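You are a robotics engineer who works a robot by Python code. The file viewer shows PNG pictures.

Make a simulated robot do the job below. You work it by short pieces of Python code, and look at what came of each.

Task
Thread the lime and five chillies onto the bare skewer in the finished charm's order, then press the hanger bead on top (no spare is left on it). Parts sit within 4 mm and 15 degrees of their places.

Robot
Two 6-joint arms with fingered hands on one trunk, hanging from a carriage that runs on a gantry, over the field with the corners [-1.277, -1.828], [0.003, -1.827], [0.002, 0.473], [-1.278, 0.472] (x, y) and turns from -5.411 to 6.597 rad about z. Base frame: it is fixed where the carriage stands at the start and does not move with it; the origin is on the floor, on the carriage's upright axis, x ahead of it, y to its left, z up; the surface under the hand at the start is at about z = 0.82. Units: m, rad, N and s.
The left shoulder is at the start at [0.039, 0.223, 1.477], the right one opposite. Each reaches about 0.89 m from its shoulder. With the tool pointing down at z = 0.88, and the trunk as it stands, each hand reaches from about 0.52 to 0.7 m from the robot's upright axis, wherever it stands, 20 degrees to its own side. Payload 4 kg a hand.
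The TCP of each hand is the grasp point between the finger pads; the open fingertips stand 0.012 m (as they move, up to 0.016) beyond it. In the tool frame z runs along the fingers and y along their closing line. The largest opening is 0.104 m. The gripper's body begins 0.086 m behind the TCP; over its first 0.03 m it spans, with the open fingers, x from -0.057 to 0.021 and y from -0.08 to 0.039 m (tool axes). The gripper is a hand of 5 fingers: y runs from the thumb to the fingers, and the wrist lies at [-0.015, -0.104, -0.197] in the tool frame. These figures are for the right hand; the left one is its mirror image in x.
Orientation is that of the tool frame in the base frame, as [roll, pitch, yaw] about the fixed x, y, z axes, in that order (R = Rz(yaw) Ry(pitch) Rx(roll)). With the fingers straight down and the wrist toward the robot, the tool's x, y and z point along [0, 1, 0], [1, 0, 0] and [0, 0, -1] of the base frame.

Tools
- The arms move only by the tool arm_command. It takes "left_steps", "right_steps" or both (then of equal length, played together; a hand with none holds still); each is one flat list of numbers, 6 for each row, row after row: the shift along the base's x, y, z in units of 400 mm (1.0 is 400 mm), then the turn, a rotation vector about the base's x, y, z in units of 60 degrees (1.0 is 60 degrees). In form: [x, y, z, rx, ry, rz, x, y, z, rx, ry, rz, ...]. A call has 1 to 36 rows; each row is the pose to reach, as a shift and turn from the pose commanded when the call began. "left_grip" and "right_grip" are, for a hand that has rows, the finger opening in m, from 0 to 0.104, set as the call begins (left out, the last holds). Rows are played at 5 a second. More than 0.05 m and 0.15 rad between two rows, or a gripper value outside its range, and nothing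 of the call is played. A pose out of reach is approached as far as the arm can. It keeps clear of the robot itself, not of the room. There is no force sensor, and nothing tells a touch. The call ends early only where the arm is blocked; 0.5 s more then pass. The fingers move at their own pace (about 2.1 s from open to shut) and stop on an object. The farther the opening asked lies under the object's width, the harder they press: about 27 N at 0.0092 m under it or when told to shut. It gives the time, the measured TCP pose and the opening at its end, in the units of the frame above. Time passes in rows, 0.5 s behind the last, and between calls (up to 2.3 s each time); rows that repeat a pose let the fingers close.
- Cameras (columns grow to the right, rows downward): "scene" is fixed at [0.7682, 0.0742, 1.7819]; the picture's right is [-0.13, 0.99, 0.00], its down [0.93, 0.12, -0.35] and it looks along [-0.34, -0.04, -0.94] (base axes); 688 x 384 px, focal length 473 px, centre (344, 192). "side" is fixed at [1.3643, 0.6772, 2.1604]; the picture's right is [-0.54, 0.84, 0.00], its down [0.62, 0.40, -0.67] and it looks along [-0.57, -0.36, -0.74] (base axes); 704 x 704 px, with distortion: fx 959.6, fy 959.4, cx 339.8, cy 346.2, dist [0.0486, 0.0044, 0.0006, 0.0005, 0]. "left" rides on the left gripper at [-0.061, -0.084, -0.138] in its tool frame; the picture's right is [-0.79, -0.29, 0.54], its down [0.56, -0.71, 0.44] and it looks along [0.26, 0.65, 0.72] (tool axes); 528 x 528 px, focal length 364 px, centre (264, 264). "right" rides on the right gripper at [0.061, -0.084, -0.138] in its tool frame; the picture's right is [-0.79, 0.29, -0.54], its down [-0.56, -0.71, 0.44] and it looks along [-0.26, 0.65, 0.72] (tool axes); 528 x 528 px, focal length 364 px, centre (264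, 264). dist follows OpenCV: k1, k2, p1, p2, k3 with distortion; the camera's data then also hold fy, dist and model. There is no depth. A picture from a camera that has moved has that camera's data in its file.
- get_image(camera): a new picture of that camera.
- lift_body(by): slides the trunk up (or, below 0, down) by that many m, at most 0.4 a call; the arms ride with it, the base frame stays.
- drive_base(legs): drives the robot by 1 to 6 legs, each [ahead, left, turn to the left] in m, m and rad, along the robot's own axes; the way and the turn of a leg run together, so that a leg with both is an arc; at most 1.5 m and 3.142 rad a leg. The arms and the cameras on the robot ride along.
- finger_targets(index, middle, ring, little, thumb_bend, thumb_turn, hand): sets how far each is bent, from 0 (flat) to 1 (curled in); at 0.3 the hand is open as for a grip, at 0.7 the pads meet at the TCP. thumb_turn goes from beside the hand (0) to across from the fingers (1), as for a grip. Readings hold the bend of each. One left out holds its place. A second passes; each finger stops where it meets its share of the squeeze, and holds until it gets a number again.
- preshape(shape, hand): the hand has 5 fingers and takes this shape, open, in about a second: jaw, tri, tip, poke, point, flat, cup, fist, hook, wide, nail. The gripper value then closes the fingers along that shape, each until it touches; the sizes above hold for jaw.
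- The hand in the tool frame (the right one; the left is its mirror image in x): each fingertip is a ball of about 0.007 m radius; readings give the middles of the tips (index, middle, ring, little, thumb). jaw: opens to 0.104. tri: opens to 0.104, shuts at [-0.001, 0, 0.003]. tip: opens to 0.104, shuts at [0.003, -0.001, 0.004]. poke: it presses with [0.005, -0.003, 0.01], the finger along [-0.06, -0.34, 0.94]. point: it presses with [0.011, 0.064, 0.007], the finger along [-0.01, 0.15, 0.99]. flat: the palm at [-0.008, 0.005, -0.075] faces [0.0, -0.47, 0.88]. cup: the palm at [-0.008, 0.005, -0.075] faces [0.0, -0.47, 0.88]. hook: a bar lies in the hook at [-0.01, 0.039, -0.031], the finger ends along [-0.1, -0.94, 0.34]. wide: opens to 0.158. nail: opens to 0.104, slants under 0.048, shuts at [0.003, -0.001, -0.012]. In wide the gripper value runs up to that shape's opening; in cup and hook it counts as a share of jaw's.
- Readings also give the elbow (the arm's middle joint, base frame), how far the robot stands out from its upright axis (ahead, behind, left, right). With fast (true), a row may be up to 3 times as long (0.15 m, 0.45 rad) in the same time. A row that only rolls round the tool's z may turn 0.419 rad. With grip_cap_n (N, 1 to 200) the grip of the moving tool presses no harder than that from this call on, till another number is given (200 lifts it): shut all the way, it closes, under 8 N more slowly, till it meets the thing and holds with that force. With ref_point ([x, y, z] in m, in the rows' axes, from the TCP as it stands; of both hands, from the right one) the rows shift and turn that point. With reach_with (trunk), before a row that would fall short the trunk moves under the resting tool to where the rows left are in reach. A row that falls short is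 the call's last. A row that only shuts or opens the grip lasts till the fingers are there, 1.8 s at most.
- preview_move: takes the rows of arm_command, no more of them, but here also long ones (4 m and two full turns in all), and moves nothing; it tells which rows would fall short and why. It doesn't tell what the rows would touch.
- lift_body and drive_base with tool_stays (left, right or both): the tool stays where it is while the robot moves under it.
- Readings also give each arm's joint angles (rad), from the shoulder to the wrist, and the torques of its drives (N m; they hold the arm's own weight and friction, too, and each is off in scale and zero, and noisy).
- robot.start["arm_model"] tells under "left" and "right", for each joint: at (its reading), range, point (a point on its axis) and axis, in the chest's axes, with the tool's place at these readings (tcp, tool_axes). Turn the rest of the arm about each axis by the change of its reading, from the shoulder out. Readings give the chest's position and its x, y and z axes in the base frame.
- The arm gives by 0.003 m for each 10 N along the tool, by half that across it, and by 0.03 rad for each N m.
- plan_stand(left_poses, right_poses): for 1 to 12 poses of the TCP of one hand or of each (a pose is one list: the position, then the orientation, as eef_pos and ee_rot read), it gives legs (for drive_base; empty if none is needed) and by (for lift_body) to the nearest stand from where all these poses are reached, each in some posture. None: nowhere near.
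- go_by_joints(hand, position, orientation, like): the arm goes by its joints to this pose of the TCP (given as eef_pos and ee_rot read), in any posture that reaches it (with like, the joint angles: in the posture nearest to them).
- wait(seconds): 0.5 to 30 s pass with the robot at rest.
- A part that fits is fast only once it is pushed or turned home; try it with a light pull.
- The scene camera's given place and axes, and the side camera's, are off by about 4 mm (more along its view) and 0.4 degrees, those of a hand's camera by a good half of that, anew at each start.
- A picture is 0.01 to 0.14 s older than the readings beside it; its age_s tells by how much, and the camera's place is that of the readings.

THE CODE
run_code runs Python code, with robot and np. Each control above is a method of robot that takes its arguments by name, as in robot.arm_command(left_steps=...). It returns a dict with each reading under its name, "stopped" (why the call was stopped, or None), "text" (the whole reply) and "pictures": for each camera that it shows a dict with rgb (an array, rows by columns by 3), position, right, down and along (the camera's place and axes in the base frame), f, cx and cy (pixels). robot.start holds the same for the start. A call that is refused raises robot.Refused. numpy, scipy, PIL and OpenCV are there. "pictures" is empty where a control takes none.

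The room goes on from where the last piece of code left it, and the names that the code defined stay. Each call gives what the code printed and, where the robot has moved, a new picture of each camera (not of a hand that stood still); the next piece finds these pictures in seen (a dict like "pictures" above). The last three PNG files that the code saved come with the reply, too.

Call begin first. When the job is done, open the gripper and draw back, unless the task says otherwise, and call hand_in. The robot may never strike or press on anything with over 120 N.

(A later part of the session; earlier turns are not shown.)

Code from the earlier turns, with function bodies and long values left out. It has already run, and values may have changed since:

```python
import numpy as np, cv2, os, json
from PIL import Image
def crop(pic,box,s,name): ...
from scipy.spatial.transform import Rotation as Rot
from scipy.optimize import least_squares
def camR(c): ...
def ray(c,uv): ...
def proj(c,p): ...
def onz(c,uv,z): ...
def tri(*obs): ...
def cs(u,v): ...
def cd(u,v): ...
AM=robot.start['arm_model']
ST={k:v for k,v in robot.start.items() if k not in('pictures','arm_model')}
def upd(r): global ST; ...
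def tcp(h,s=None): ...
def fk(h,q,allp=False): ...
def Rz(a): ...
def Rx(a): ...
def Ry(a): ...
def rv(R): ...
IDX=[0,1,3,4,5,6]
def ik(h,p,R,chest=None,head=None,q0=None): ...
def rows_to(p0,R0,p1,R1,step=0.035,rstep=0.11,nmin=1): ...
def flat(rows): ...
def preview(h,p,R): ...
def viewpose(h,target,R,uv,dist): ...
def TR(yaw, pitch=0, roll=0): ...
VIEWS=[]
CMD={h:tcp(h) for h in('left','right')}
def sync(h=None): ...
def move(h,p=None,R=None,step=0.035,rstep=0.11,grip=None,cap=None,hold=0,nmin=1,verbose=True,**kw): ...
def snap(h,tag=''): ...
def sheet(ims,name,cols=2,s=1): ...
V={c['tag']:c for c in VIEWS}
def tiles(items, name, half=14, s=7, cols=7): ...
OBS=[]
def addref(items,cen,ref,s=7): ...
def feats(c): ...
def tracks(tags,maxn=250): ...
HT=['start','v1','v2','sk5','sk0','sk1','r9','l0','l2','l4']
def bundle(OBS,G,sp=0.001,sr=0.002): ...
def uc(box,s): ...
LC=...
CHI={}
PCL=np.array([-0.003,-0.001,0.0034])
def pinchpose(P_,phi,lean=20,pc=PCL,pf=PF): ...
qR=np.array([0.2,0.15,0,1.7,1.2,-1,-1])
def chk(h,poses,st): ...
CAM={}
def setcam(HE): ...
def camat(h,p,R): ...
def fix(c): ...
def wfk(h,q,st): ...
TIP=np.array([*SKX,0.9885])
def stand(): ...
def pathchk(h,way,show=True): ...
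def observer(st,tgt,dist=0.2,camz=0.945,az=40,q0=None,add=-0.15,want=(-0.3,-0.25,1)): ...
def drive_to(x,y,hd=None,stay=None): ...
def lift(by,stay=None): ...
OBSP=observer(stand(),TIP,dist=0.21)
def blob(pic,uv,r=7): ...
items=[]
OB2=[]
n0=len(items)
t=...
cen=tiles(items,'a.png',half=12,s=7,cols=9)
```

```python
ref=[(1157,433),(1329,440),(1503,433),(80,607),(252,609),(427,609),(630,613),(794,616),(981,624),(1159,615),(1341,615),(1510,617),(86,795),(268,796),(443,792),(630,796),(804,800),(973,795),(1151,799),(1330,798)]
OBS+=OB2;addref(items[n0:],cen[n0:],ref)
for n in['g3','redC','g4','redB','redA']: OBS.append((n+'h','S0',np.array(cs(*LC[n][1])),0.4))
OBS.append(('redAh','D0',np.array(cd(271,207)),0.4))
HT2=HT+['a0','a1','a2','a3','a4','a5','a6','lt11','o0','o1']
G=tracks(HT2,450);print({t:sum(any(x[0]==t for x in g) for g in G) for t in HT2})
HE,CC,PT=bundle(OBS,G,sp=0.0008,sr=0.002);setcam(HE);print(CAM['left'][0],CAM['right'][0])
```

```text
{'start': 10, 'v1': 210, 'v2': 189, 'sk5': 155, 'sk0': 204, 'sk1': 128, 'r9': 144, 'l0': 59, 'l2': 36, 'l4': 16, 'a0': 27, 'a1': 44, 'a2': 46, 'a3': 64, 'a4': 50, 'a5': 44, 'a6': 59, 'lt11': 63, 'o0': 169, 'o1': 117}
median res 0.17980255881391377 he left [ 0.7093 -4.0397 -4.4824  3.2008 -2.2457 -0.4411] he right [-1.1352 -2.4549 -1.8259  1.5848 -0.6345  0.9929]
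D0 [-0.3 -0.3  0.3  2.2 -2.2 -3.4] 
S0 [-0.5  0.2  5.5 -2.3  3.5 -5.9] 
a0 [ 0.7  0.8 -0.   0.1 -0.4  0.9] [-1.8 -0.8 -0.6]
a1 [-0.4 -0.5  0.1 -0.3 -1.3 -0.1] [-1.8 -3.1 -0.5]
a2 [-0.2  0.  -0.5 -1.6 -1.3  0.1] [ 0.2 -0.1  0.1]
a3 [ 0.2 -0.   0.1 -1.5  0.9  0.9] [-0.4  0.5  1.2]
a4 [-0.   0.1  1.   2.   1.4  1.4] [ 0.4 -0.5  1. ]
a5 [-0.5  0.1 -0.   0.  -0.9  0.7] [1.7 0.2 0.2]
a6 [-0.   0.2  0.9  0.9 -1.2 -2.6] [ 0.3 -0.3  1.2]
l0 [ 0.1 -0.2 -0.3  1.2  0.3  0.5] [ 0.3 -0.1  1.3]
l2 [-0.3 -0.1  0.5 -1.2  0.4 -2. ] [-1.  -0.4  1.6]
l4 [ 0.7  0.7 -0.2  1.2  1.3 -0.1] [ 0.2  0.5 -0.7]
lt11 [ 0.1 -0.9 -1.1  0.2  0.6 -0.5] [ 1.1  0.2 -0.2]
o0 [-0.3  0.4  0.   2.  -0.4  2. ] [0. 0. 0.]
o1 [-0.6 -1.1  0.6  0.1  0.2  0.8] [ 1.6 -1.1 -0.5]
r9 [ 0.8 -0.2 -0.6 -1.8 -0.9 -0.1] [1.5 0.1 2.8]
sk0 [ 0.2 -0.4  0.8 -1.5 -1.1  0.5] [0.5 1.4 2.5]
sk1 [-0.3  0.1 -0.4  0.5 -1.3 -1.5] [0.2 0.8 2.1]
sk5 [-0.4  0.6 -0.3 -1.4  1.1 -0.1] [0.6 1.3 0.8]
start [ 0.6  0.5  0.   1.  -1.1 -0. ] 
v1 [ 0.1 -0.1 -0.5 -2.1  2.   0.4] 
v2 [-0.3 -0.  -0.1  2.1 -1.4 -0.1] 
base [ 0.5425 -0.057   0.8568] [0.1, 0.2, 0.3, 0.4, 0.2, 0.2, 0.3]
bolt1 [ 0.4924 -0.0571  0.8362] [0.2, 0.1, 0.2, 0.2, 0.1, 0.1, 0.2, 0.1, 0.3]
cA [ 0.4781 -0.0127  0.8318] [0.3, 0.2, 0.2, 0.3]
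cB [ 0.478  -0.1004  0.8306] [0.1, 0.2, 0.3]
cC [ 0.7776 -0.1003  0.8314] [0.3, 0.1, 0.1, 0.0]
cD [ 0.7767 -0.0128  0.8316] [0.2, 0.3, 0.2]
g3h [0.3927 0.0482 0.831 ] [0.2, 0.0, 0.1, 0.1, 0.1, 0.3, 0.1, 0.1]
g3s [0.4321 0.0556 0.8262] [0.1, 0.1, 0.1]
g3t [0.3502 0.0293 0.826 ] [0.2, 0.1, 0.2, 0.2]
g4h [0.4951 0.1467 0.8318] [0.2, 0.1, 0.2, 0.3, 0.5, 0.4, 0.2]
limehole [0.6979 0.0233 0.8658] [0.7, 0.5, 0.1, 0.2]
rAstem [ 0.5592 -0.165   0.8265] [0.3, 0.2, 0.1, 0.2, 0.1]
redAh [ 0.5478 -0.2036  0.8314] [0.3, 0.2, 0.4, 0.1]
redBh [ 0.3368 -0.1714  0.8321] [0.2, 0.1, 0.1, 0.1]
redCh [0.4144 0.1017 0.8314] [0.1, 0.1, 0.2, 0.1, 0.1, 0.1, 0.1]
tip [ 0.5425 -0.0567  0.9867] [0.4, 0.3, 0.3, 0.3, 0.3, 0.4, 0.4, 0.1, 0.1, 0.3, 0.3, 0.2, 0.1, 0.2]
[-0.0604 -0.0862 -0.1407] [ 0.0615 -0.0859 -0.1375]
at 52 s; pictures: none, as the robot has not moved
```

```python
def ortho(c,ctr,z,half=0.05,s=8000):
    n=int(2*half*s);jj,ii=np.mgrid[:n,:n]
    X=np.stack([ctr[0]+(ii-n/2)/s,ctr[1]-(jj-n/2)/s,np.full(ii.shape,z)],-1).reshape(-1,3)
    uv=proj(c,X).reshape(n,n,2).astype(np.float32)
    return cv2.remap(np.ascontiguousarray(c['rgb']),uv[...,0],uv[...,1],cv2.INTER_CUBIC)
def bcam(t): return dict(CC[t],rgb=V[t]['rgb'])
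def axisfit(c,h,col,z=0.8258,show=None):
    s=8000;o=ortho(c,h,z);f=o.astype(int)
    m=((f[...,1]-f[...,0]>18)&(f[...,1]-f[...,2]>25)) if col=='g' else (f[...,0]-f[...,1]>45)
    m=cv2.morphologyEx(m.astype(np.uint8),cv2.MORPH_CLOSE,cv2.getStructuringElement(cv2.MORPH_ELLIPSE,(45,45)))
    n,lab=cv2.connectedComponents(m);m=lab==lab[400,400]
    jj,ii=np.nonzero(m);Q=np.stack([(ii-400)/s,-(jj-400)/s],1);Q0=Q[np.linalg.norm(Q,axis=1)<0.02]
    w,v=np.linalg.eigh(np.cov(Q0.T));a=v[:,1]*np.sign(v[0,1]);b=np.array([-a[1],a[0]]);u=Q@a;t=Q@b;us=np.arange(-0.014,0.0141,0.002)
    lo=np.array([t[abs(u-x)<0.0005].min() for x in us]);hi=np.array([t[abs(u-x)<0.0005].max() for x in us]);k=np.polyfit(us,(lo+hi)/2,2)
    hd=np.degrees(np.arctan2(a[1],a[0])+k[1])
    cnt,_=cv2.findContours(m.astype(np.uint8),cv2.RETR_EXTERNAL,cv2.CHAIN_APPROX_NONE);o=o.copy();cv2.drawContours(o,cnt,-1,(0,0,255),1);cv2.drawMarker(o,(400,400),(0,255,255))
    return hd,k[2],(hi-lo)[len(us)//2],o
os_=[]
for t in['a3','a4','a5']:
    hd,off,wd,o=axisfit(bcam(t),PT['g3h'],'g');print(t,hd,off,wd);os_.append(o)
sheet(os_,'a.png',3,0.6)
def tipsoverlay(c,name,box=(200,240,360,430),s=5):
    cc=fix(c);p,R=c['tcp'];ft=np.array(c['st'][c['name']+'_fingertips'])[[0,4]]@R.T+p
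    x0,y0,x1,y1=box;im=cv2.resize(np.ascontiguousarray(c['rgb'][y0:y1,x0:x1]),None,fx=s,fy=s,interpolation=cv2.INTER_CUBIC)
    for f in ft:
        uv=proj(cc,f);d=(f-cc['position'])@cc['along'];cv2.circle(im,(int((uv[0]-x0+.5)*s),int((uv[1]-y0+.5)*s)),int(0.007/d*364.5*s),(0,255,255),1)
    if name: Image.fromarray(im).save(name)
    return im
sheet([tipsoverlay(V['a6'],None),tipsoverlay(V['lt11'],None)],'b.png')
```

```text
a3 16.098516690374556 -0.0009678379064939536 0.013261492547506831
a4 15.25490432072841 -0.0016030889817480684 0.012860411865024134
a5 15.793944913775647 -0.0007020921843616186 0.013289961760363218
at 52 s; pictures: a.png, b.png
```

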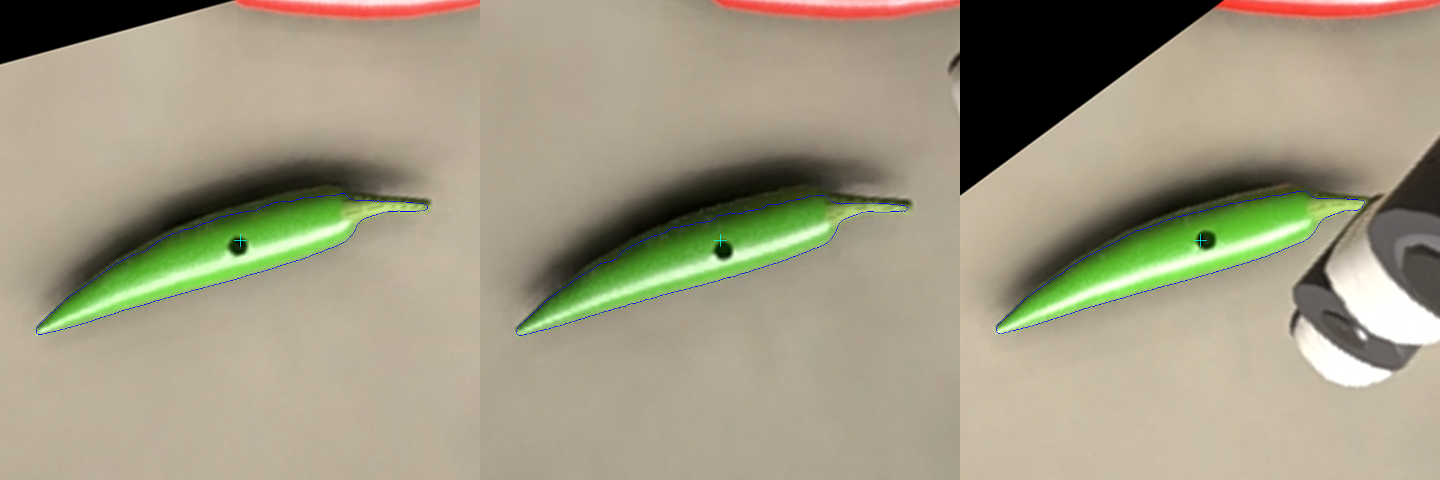

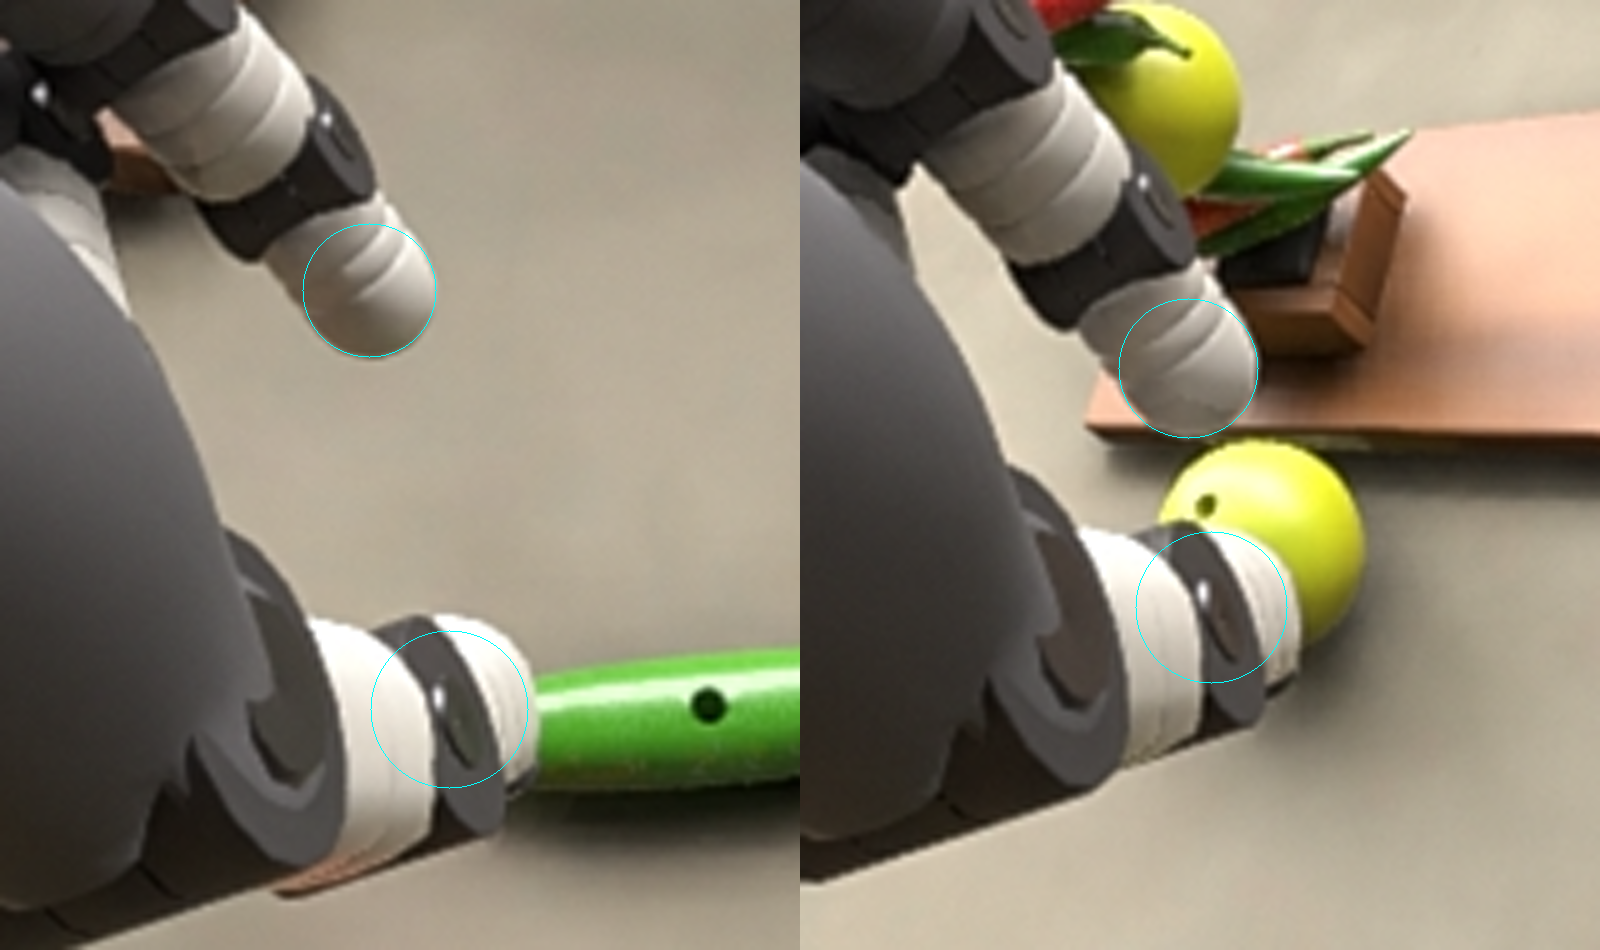

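```python
def trim(h,p,R,gain=1.0,verbose=True):
    pm,Rm=tcp(h);pc,Rc=CMD[h]
    move(h,pc+gain*(p-pm),Rot.from_rotvec(gain*rv(R@Rm.T)).as_matrix()@Rc,verbose=False)
    CMD[h]=(np.array(p).copy(),R.copy());pm,Rm=tcp(h)
    if verbose: print('trim err',((pm-p)*1e3).round(1),np.degrees(rv(Rm@R.T)).round(2))
def pinchnow(h='left'):
    p,R=tcp(h);return p+R@PCL
def holenow(guess,z=0.8314,tag=''):
    c=snap('left',tag);cc=fix(c);b=blob(cc,proj(cc,guess))
    if b is None: print('no blob');return None,c
    return onz(cc,b[0],z),c
H=PT['g3h'].copy();PHI=16-90
w=pinchpose([H[0],H[1],0.86],PHI);move('left',*w,grip=0.03)
hh,c=holenow(H);print(hh,pinchnow())
w=pinchpose([H[0],H[1],0.838],PHI);move('left',*w,step=0.008)
hh,c=holenow(H);print(hh,pinchnow(),ST['left_joint torques'])
tipsoverlay(c,'a.png',(160,230,400,430),4)
```

```text
left at [0.3969 0.0503 0.8622] err mm [0.2 1.  0.1] rot err [0.22 0.06 0.22] w 0.026
[0.3918 0.0488 0.8314] [0.3929 0.0493 0.8601]
left at [0.3973 0.0487 0.8392] err mm [ 0.6 -0.6 -0.9] rot err [0.23 0.13 0.09] w 0.026
[0.3933 0.0494 0.8314] [0.3933 0.0477 0.8371] [4.45, 1.08, 0.28, 6.65, -0.25, 0.17, 0.07]
at 53 s; pictures: scene, left, side, a.png
```

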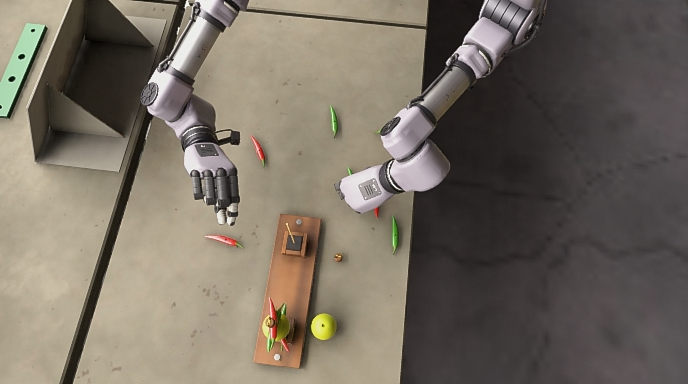

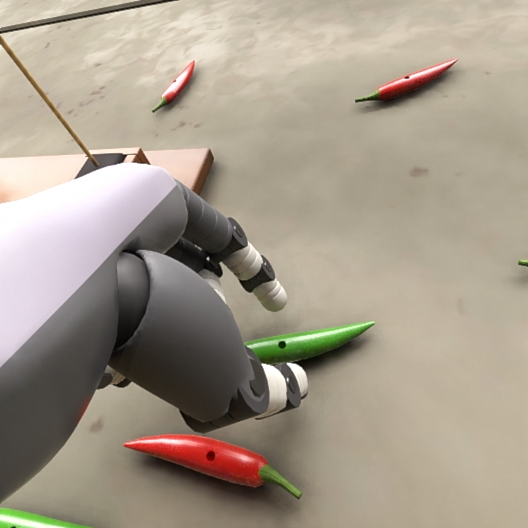

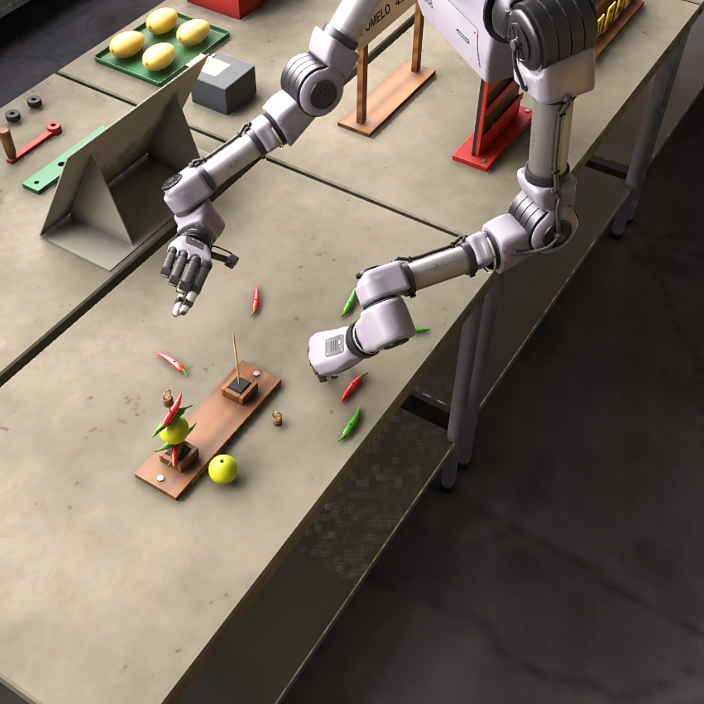

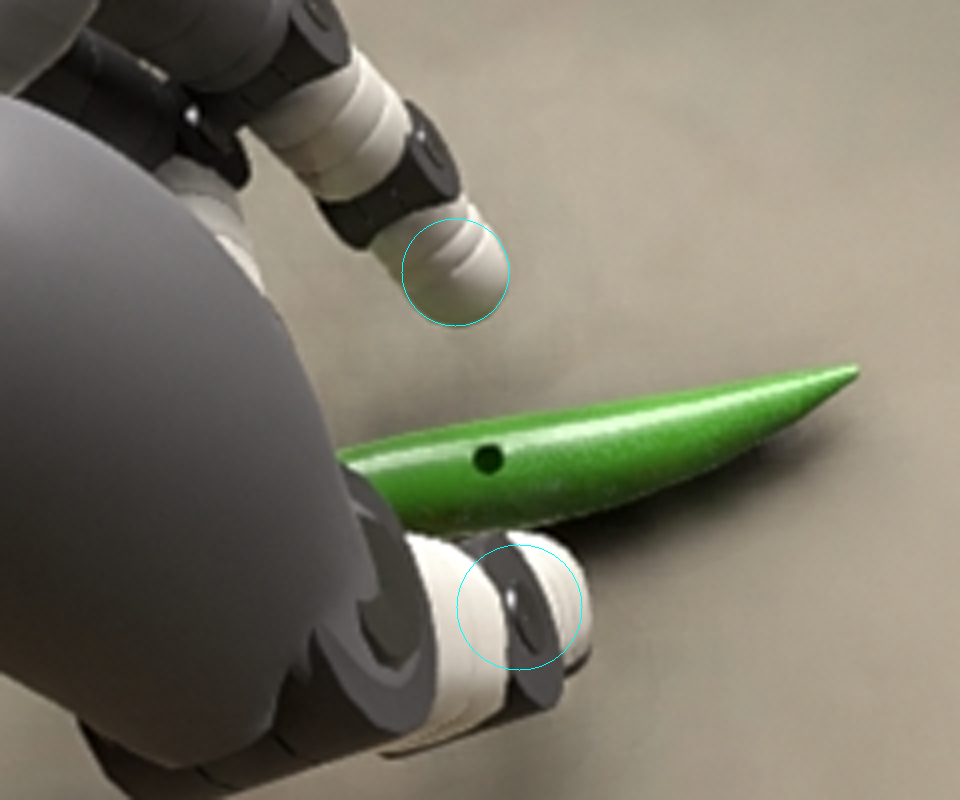

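```python
w=pinchpose([H[0]-0.0003,H[1]+0.001,0.8285],PHI);move('left',*w,step=0.004)
hh,c=holenow(H);print(hh,pinchnow(),ST['left_joint torques'],ST['left_fingertips'])
tipsoverlay(c,'a.png',(160,230,400,430),4);
```

```text
left at [0.396  0.0487 0.8313] err mm [-0.4 -1.6  0.7] rot err [-0.02  0.04  0.12] w 0.0269
[0.3921 0.0483 0.8314] [0.392  0.0477 0.8292] [2.61, 3.29, -0.11, 5.23, -0.63, 0.14, 0.0] [[-0.0061, 0.0204, 0.0037], [0.0104, -0.0028, -0.0471], [0.0259, -0.0076, -0.0552], [0.0416, -0.0102, -0.062], [0.0002, -0.0228, 0.0027]]
at 54 s; pictures: scene, left, side, a.png
```

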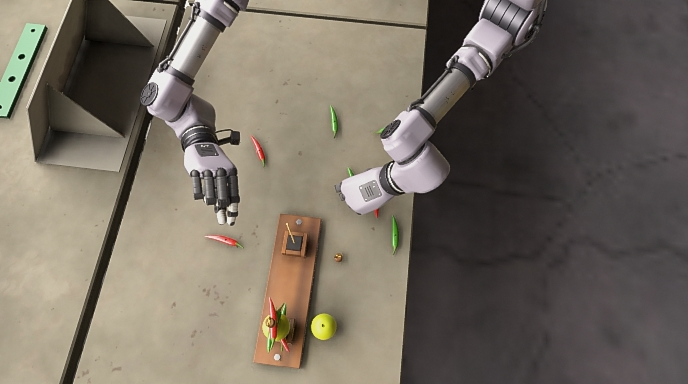

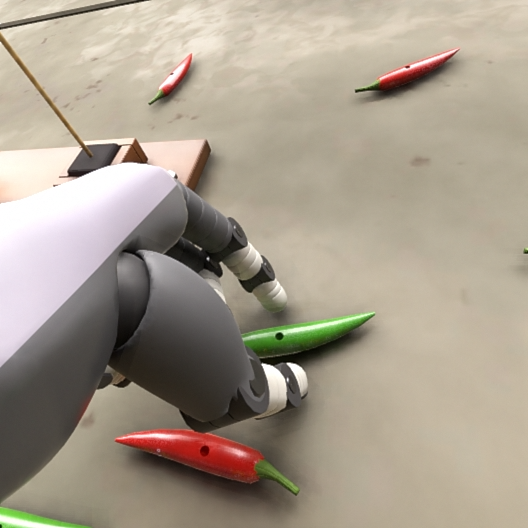

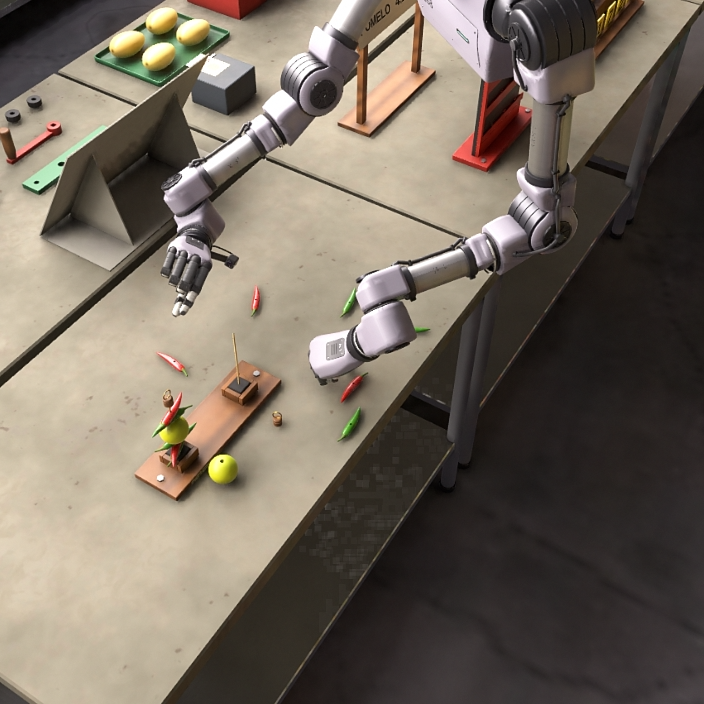

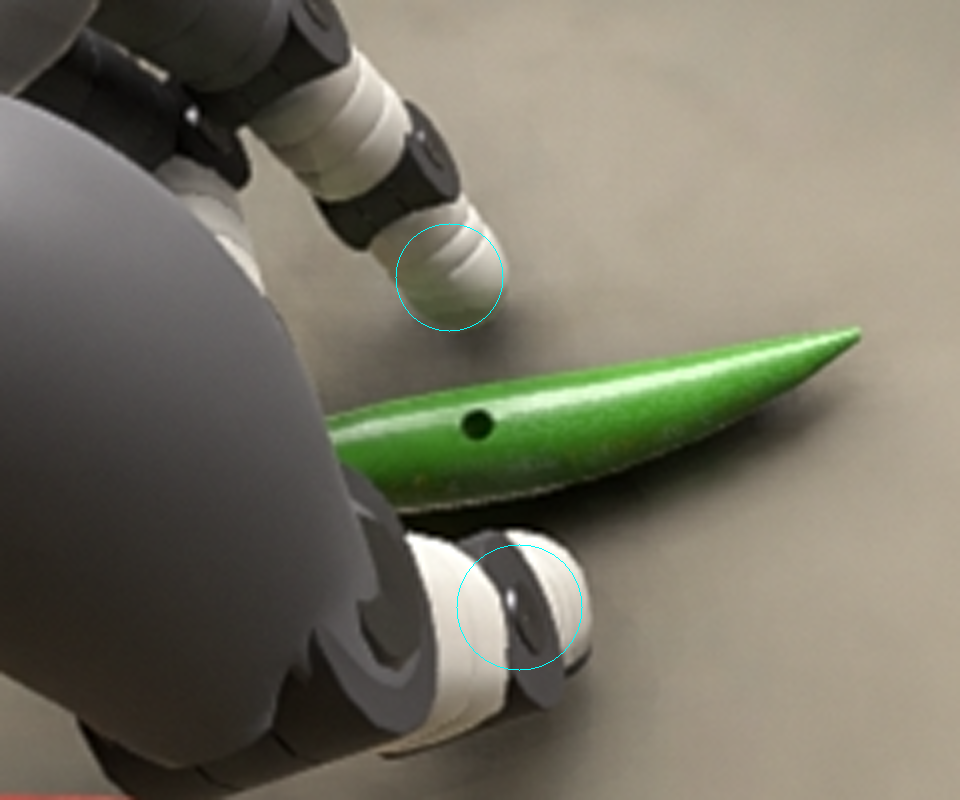

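```python
def holepx(c,guess):
    cc=fix(c);b=blob(cc,proj(cc,guess));return None if b is None else b[0]
print(holepx(c,H),holepx(c,PT['redCh']))
move('left',CMD['left'][0]+[0,0,-0.001]);c=snap('left');print(holepx(c,H),holepx(c,PT['redCh']),pinchnow(),ST['left_joint torques'])
```

```text
[278.9164 335.9722] [204.3021 450.2036]
left at [0.3964 0.0488 0.8308] err mm [-0.  -1.5  1.2] rot err [0.13 0.   0.09] w 0.0306
[279.581 335.445] [204.9977 449.7353] [0.3924 0.0478 0.8287] [2.33, 2.33, 0.14, 4.28, -0.59, 0.25, -0.11]
at 55 s; pictures: scene, left, side
```

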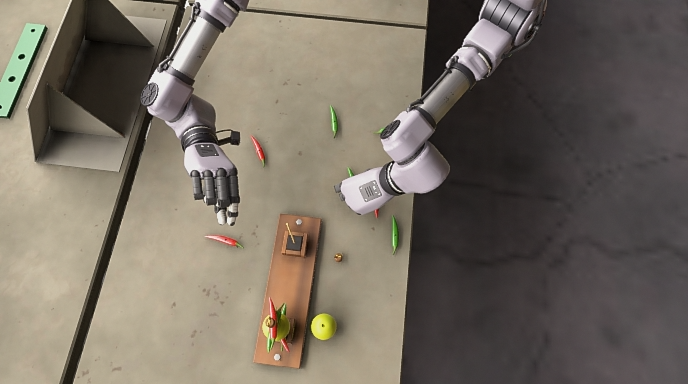

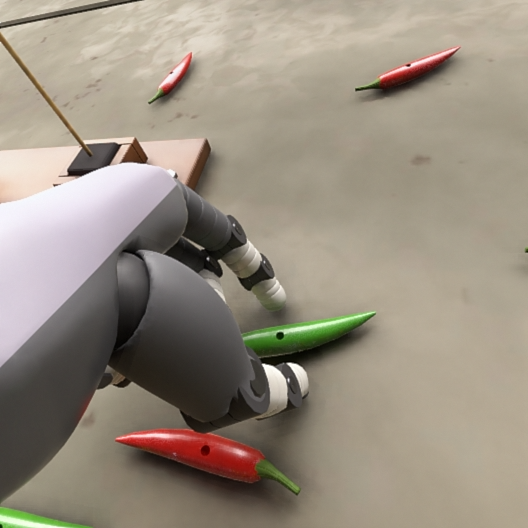

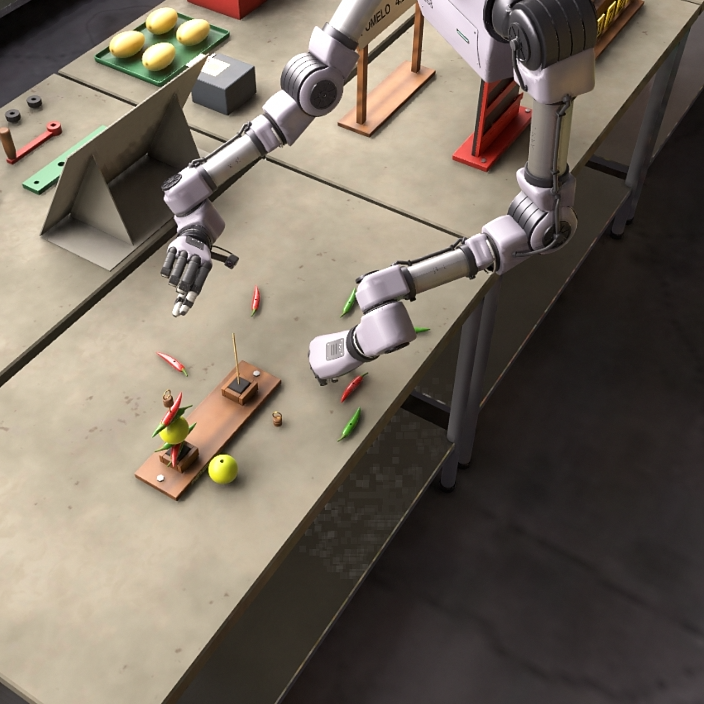

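```python
move('left',CMD['left'][0]+[0,0,0.0015]);c0=snap('left');print(holepx(c0,H),pinchnow(),ST['left_joint torques'])
move('left',grip=0.0,cap=5,hold=8);c=snap('left');print(holepx(c,H),pinchnow(),ST['left_joint torques'],ST['left_fingertips'])
sheet([tipsoverlay(x,None,(200,250,400,420),4) for x in(c0,c)],'a.png')
```

```text
left at [0.396  0.0493 0.8304] err mm [-0.4 -1.  -0.7] rot err [-0.1  -0.14  0.13] w 0.0292
[279.6641 334.3914] [0.392  0.0483 0.8283] [2.68, 2.32, -0.1, 5.91, -0.35, 0.12, -0.01]
left at [0.3959 0.0498 0.8308] err mm [-0.5 -0.5 -0.3] rot err [ 0.04 -0.06  0.18] w 0.0042
None [0.3919 0.0488 0.8287] [3.39, 1.93, -0.08, 5.52, -0.34, 0.23, 0.02] [[-0.0062, 0.0073, 0.004], [0.0097, -0.0031, -0.0536], [0.0257, -0.0073, -0.0619], [0.0417, -0.0095, -0.0673], [-0.0008, -0.0123, 0.0029]]
at 58 s; pictures: scene, left, side, a.png
```

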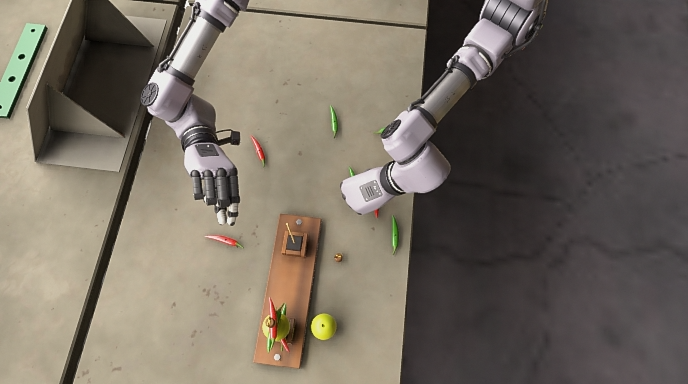

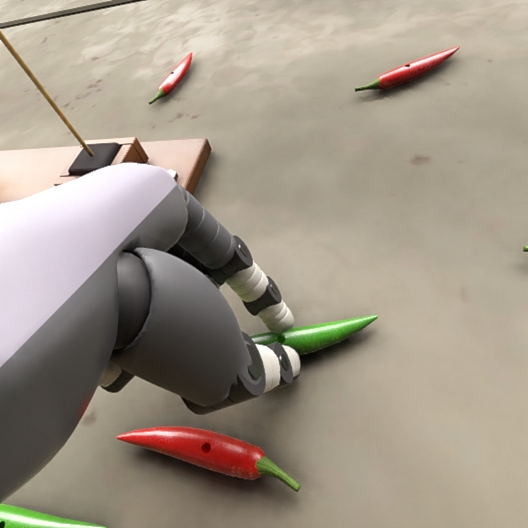

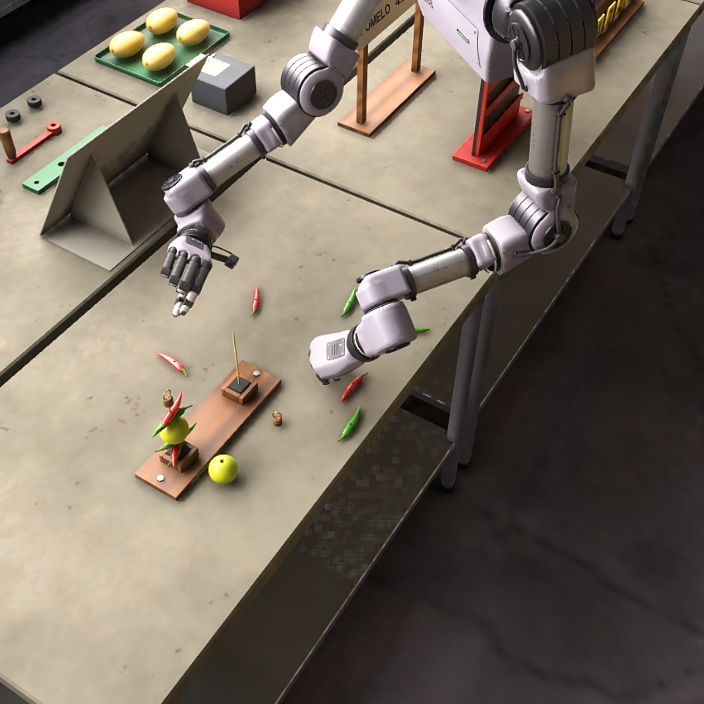

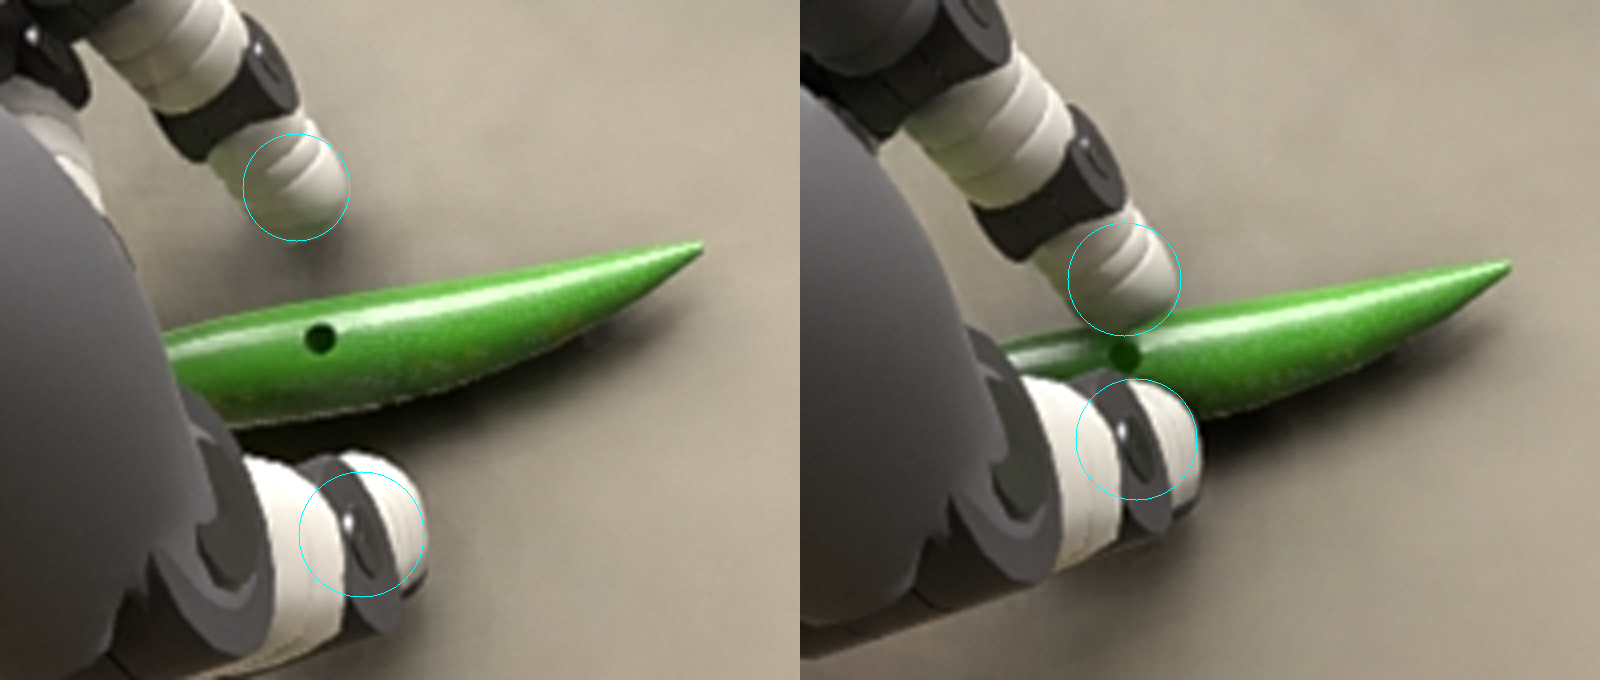

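```python
cg=c
move('left',CMD['left'][0]+[0,0,0.008],step=0.004,hold=2);c=snap('left');print(pinchnow(),ST['left_fingertips'])
sheet([tipsoverlay(x,None,(200,250,400,420),4) for x in(cg,c)],'a.png')
```

```text
left at [0.3959 0.0488 0.8409] err mm [-0.5 -1.5  1.8] rot err [ 0.09 -0.15  0.12] w 0.0
[0.3919 0.0478 0.8388] [[-0.006, 0.0034, 0.0057], [0.0099, -0.0039, -0.0481], [0.0263, -0.0079, -0.0544], [0.0422, -0.0091, -0.0617], [-0.0002, -0.0071, 0.0039]]
at 59 s; pictures: scene, left, side, a.png
```

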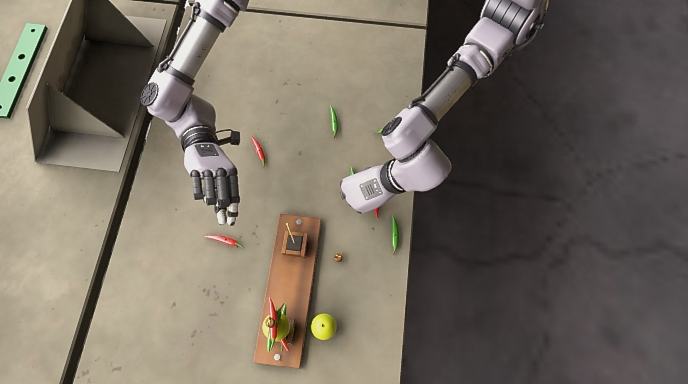

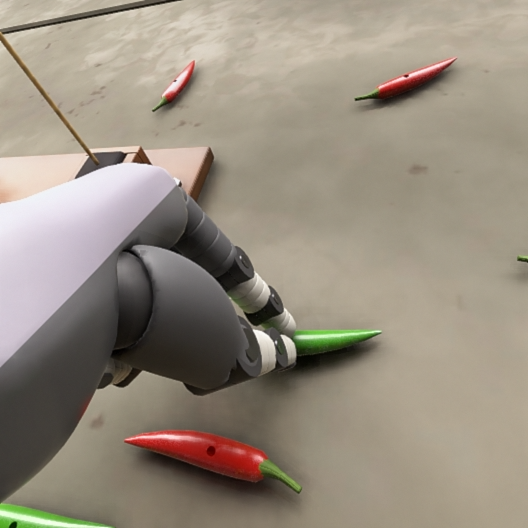

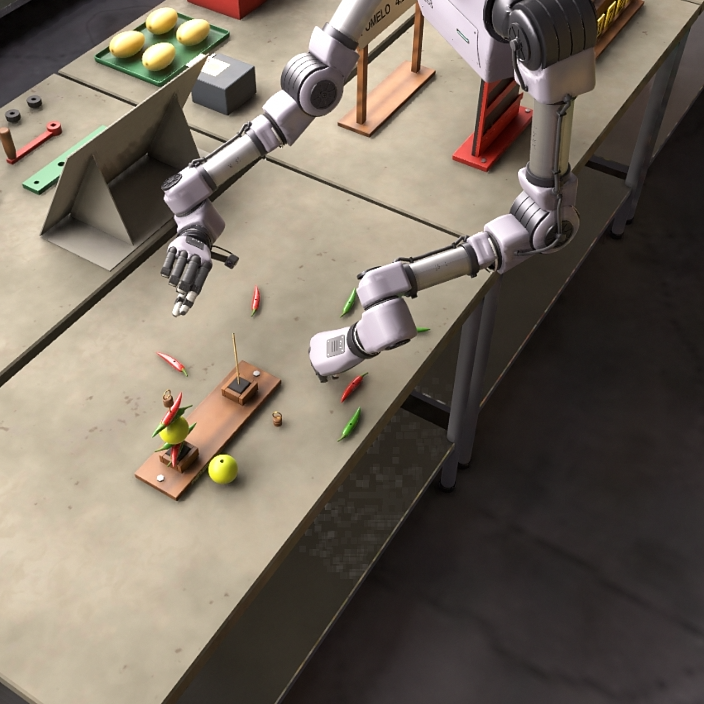

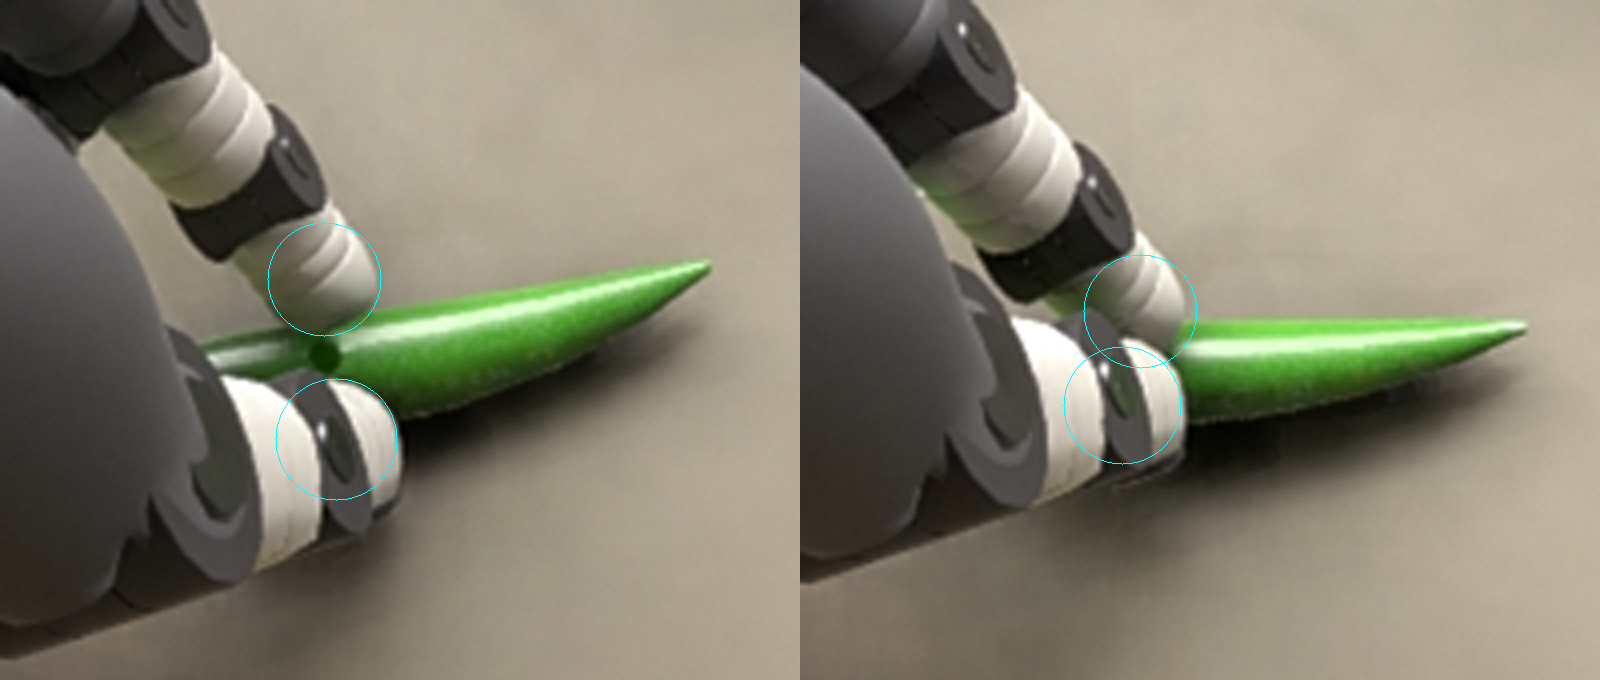

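```python
move('left',CMD['left'][0]+[0,0,0.012],grip=0.03,hold=4)
move('left',CMD['left'][0]+[0.03,0,0.01])
hh,c=holenow(H);print(hh);hd,off,wd,o=axisfit(fix(c),hh,'g');print(hd,off,wd);Image.fromarray(o).save('a.png')
def observer(st,tgt,dist=0.2,camz=0.945,az=40,q0=None,add=-0.15,want=(-0.3,-0.25,1),zt=0.9,zw=0.96,keep=0.11):
    rg=np.array(AM['right']['range'])[IDX].copy();rg[1,0]=add-.1;rg[2,0]=0.35
    want=np.array(want)/np.linalg.norm(want)
    def f(x):
        q=np.zeros(7);q[IDX]=x;p,R,pts=wfk('right',q,st);c=camat('right',p,R)
        d=tgt-c['position'];dc=camR(c)@d;dc/=np.linalg.norm(dc)
        return np.r_[(dc-want)*0.3,(np.linalg.norm(d)-dist)*2,(c['position'][2]-camz)*3,(np.arctan2(d[1],d[0])-np.radians(az))*0.1,
          10*max(0,zt-p[2]),10*max(0,zw-pts[5][2]),10*max(0,1.0-pts[3][2]),10*max(0,keep-np.linalg.norm((p-tgt)[:2]))]
    s=least_squares(f,np.clip((qR if q0 is None else q0)[IDX],rg[:,0]+.11,rg[:,1]-.11),bounds=(rg[:,0]+.1,rg[:,1]-.1))
    q=np.zeros(7);q[IDX]=s.x;p,R,pts=wfk('right',q,st);c=camat('right',p,R)
    return p,R,q,pts,c,s.cost
tg=np.array([hh[0],hh[1],0.83])
for add in(-0.05,-0.1):
    p,R,q,pts,c_,cost=observer(stand(),tg,dist=0.22,camz=0.875,az=30,add=add,zt=0.88,zw=0.91,want=(-0.4,-0.1,1));print(cost,p,c_['position'],proj(c_,tg),q,pts[5],pts[3]);print(preview('right',p,R))
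```

```text
left at [0.3958 0.0508 0.8496] err mm [-0.6  0.5 -1.5] rot err [ 0.09 -0.15  0.12] w 0.0284
left at [0.4233 0.0491 0.8591] err mm [-3.1 -1.2 -2. ] rot err [0.05 0.02 0.11] w 0.0284
[0.3902 0.0502 0.8314]
4.400993200335974 -0.0013771588924100223 0.013338691109893467
0.010770685366621591 [ 0.3616 -0.1142  0.9078] [ 0.196  -0.1478  0.8692] [ -7.303  218.8386] [ 0.0368 -0.05    0.      1.1482  1.8435 -1.2545 -2.4626] [ 0.1736 -0.2354  0.9091] [-0.0502 -0.1164  1.1081]
every row is in reach
right fingertips at the last pose, as now bent (base frame): [[0.366, -0.101, 0.912], [0.326, -0.137, 0.927], [0.325, -0.154, 0.934], [0.325, -0.17, 0.941], [0.363, -0.121, 0.894]]
0.005614816142024143 [ 0.3788 -0.0956  0.8891] [ 0.2115 -0.137   0.8704] [ 31.6326 228.391 ] [ 0.0954 -0.1     0.      1.0751  1.7083 -1.2298 -2.3432] [ 0.1988 -0.227   0.9092] [-0.0241 -0.1133  1.1125]
every row is in reach
right fingertips at the last pose, as now bent (base frame): [[0.383, -0.083, 0.894], [0.347, -0.122, 0.912], [0.348, -0.138, 0.918], [0.35, -0.155, 0.924], [0.378, -0.102, 0.875]]
at 61 s; pictures: scene, left, side, a.png
```

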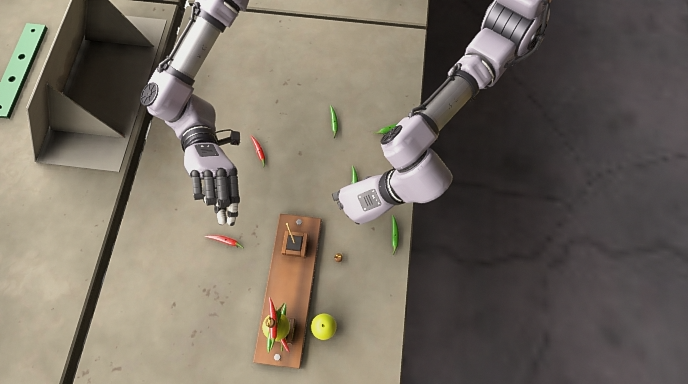

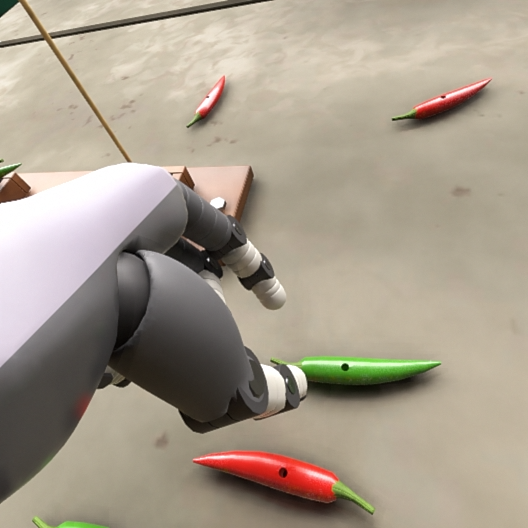

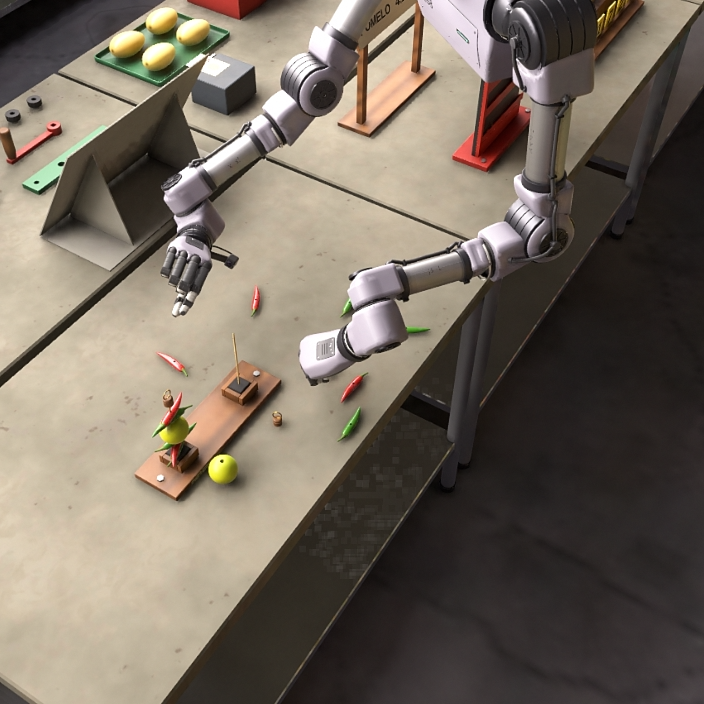

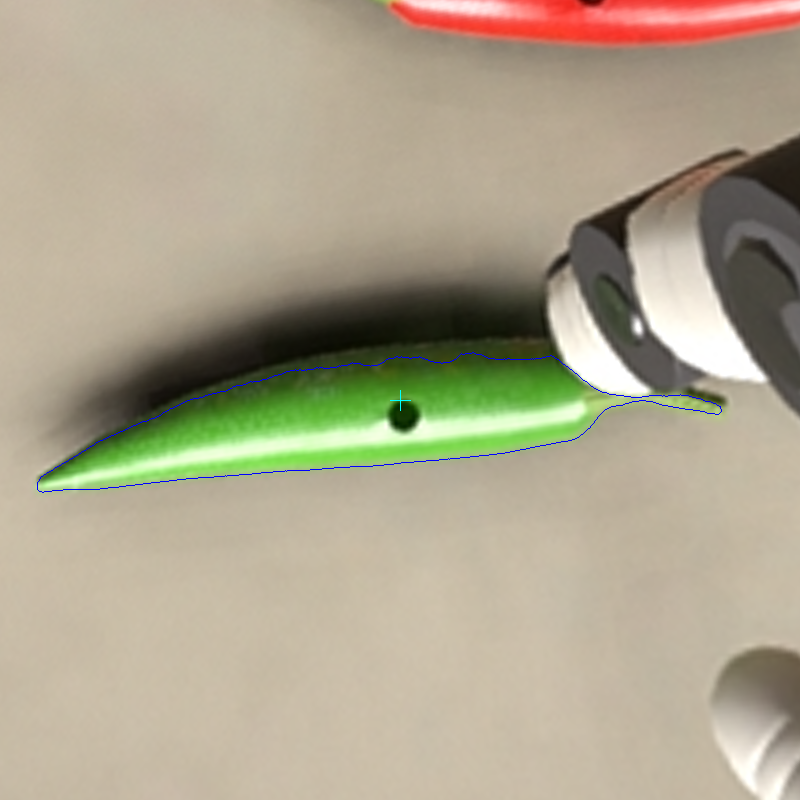

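```python
H=hh.copy();PHI=4.5-90
OB1=(p+[0,0,0.008],R)
move('right',OB1[0]+[0.03,-0.02,0.05],OB1[1]);move('right',*OB1)
w=pinchpose([H[0],H[1],0.845],PHI);move('left',*w)
hh,c=holenow(H);print(hh,pinchnow());e=hh-pinchnow()
w=pinchpose([H[0]+e[0],H[1]+e[1],0.833],PHI);move('left',*w,step=0.006)
hh,c=holenow(H);print(hh,pinchnow(),ST['left_joint torques'])
def rview(name,tgt,half=45,s=10,up=True,mark=True,c=None,pts=()):
    # upright virtual view from a hand camera, centred on tgt
    c=c or snap('right');cc=fix(c) if 'tcp' in c and 'st' in c else c;a=np.array(tgt)-cc['position'];dist=np.linalg.norm(a);a/=dist;r_=np.cross(a,[0,0,1.]);r_/=np.linalg.norm(r_);d_=np.cross(a,r_)
    n=2*half*s;jj,ii=np.mgrid[:n,:n];X=np.array(tgt)+((ii-n/2)[...,None]*r_+(jj-n/2)[...,None]*d_)/s*1e-3
    uv=proj(cc,X.reshape(-1,3)).reshape(n,n,2).astype(np.float32);im=cv2.remap(np.ascontiguousarray(c['rgb']),uv[...,0],uv[...,1],cv2.INTER_CUBIC)
    vc=dict(position=cc['position'],right=r_,down=d_,along=a,f=dist*s*1e3,cx=n/2,cy=n/2,rgb=im)
    im=im.copy()
    if mark and 'st' in c:
        p,R=tcp('left',c['st'])
        for f in np.array(c['st']['left_fingertips'])[[0,4]]@R.T+p:
            u=proj(vc,f);cv2.circle(im,(int(u[0]),int(u[1])),int(0.007*vc['f']/((f-cc['position'])@a)),(0,255,255),1)
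    for q in pts:
        u=proj(vc,q);cv2.drawMarker(im,(int(round(u[0])),int(round(u[1]))),(255,0,255),cv2.MARKER_CROSS,12,1)
    if name: Image.fromarray(im).save(name)
    vc['im']=im
    return vc
vc=rview('a.png',[H[0],H[1],0.845],50,9,pts=[H])
```

```text
right at [ 0.4087 -0.1151  0.9465] err mm [-0.1  0.5 -0.6] rot err [ 0.14 -0.01 -0.19] w 0.0114
right at [ 0.3765 -0.0938  0.8963] err mm [-2.3  1.8 -0.8] rot err [ 0.15 -0.13 -0.27] w 0.0114
left at [0.3929 0.0504 0.8462] err mm [-1.4 -0.  -0.9] rot err [-0.02  0.23 -0.25] w 0.0284
[0.3912 0.05   0.8314] [0.3888 0.0502 0.8441]
left at [0.3957 0.0501 0.8335] err mm [-1.  -0.1 -1.6] rot err [-0.06  0.33 -0.08] w 0.0284
[0.3922 0.0513 0.8314] [0.3916 0.0499 0.8314] [5.36, 2.42, -0.15, 7.01, 0.04, 0.1, 0.07]
at 65 s; pictures: scene, right, left, side, a.png
```

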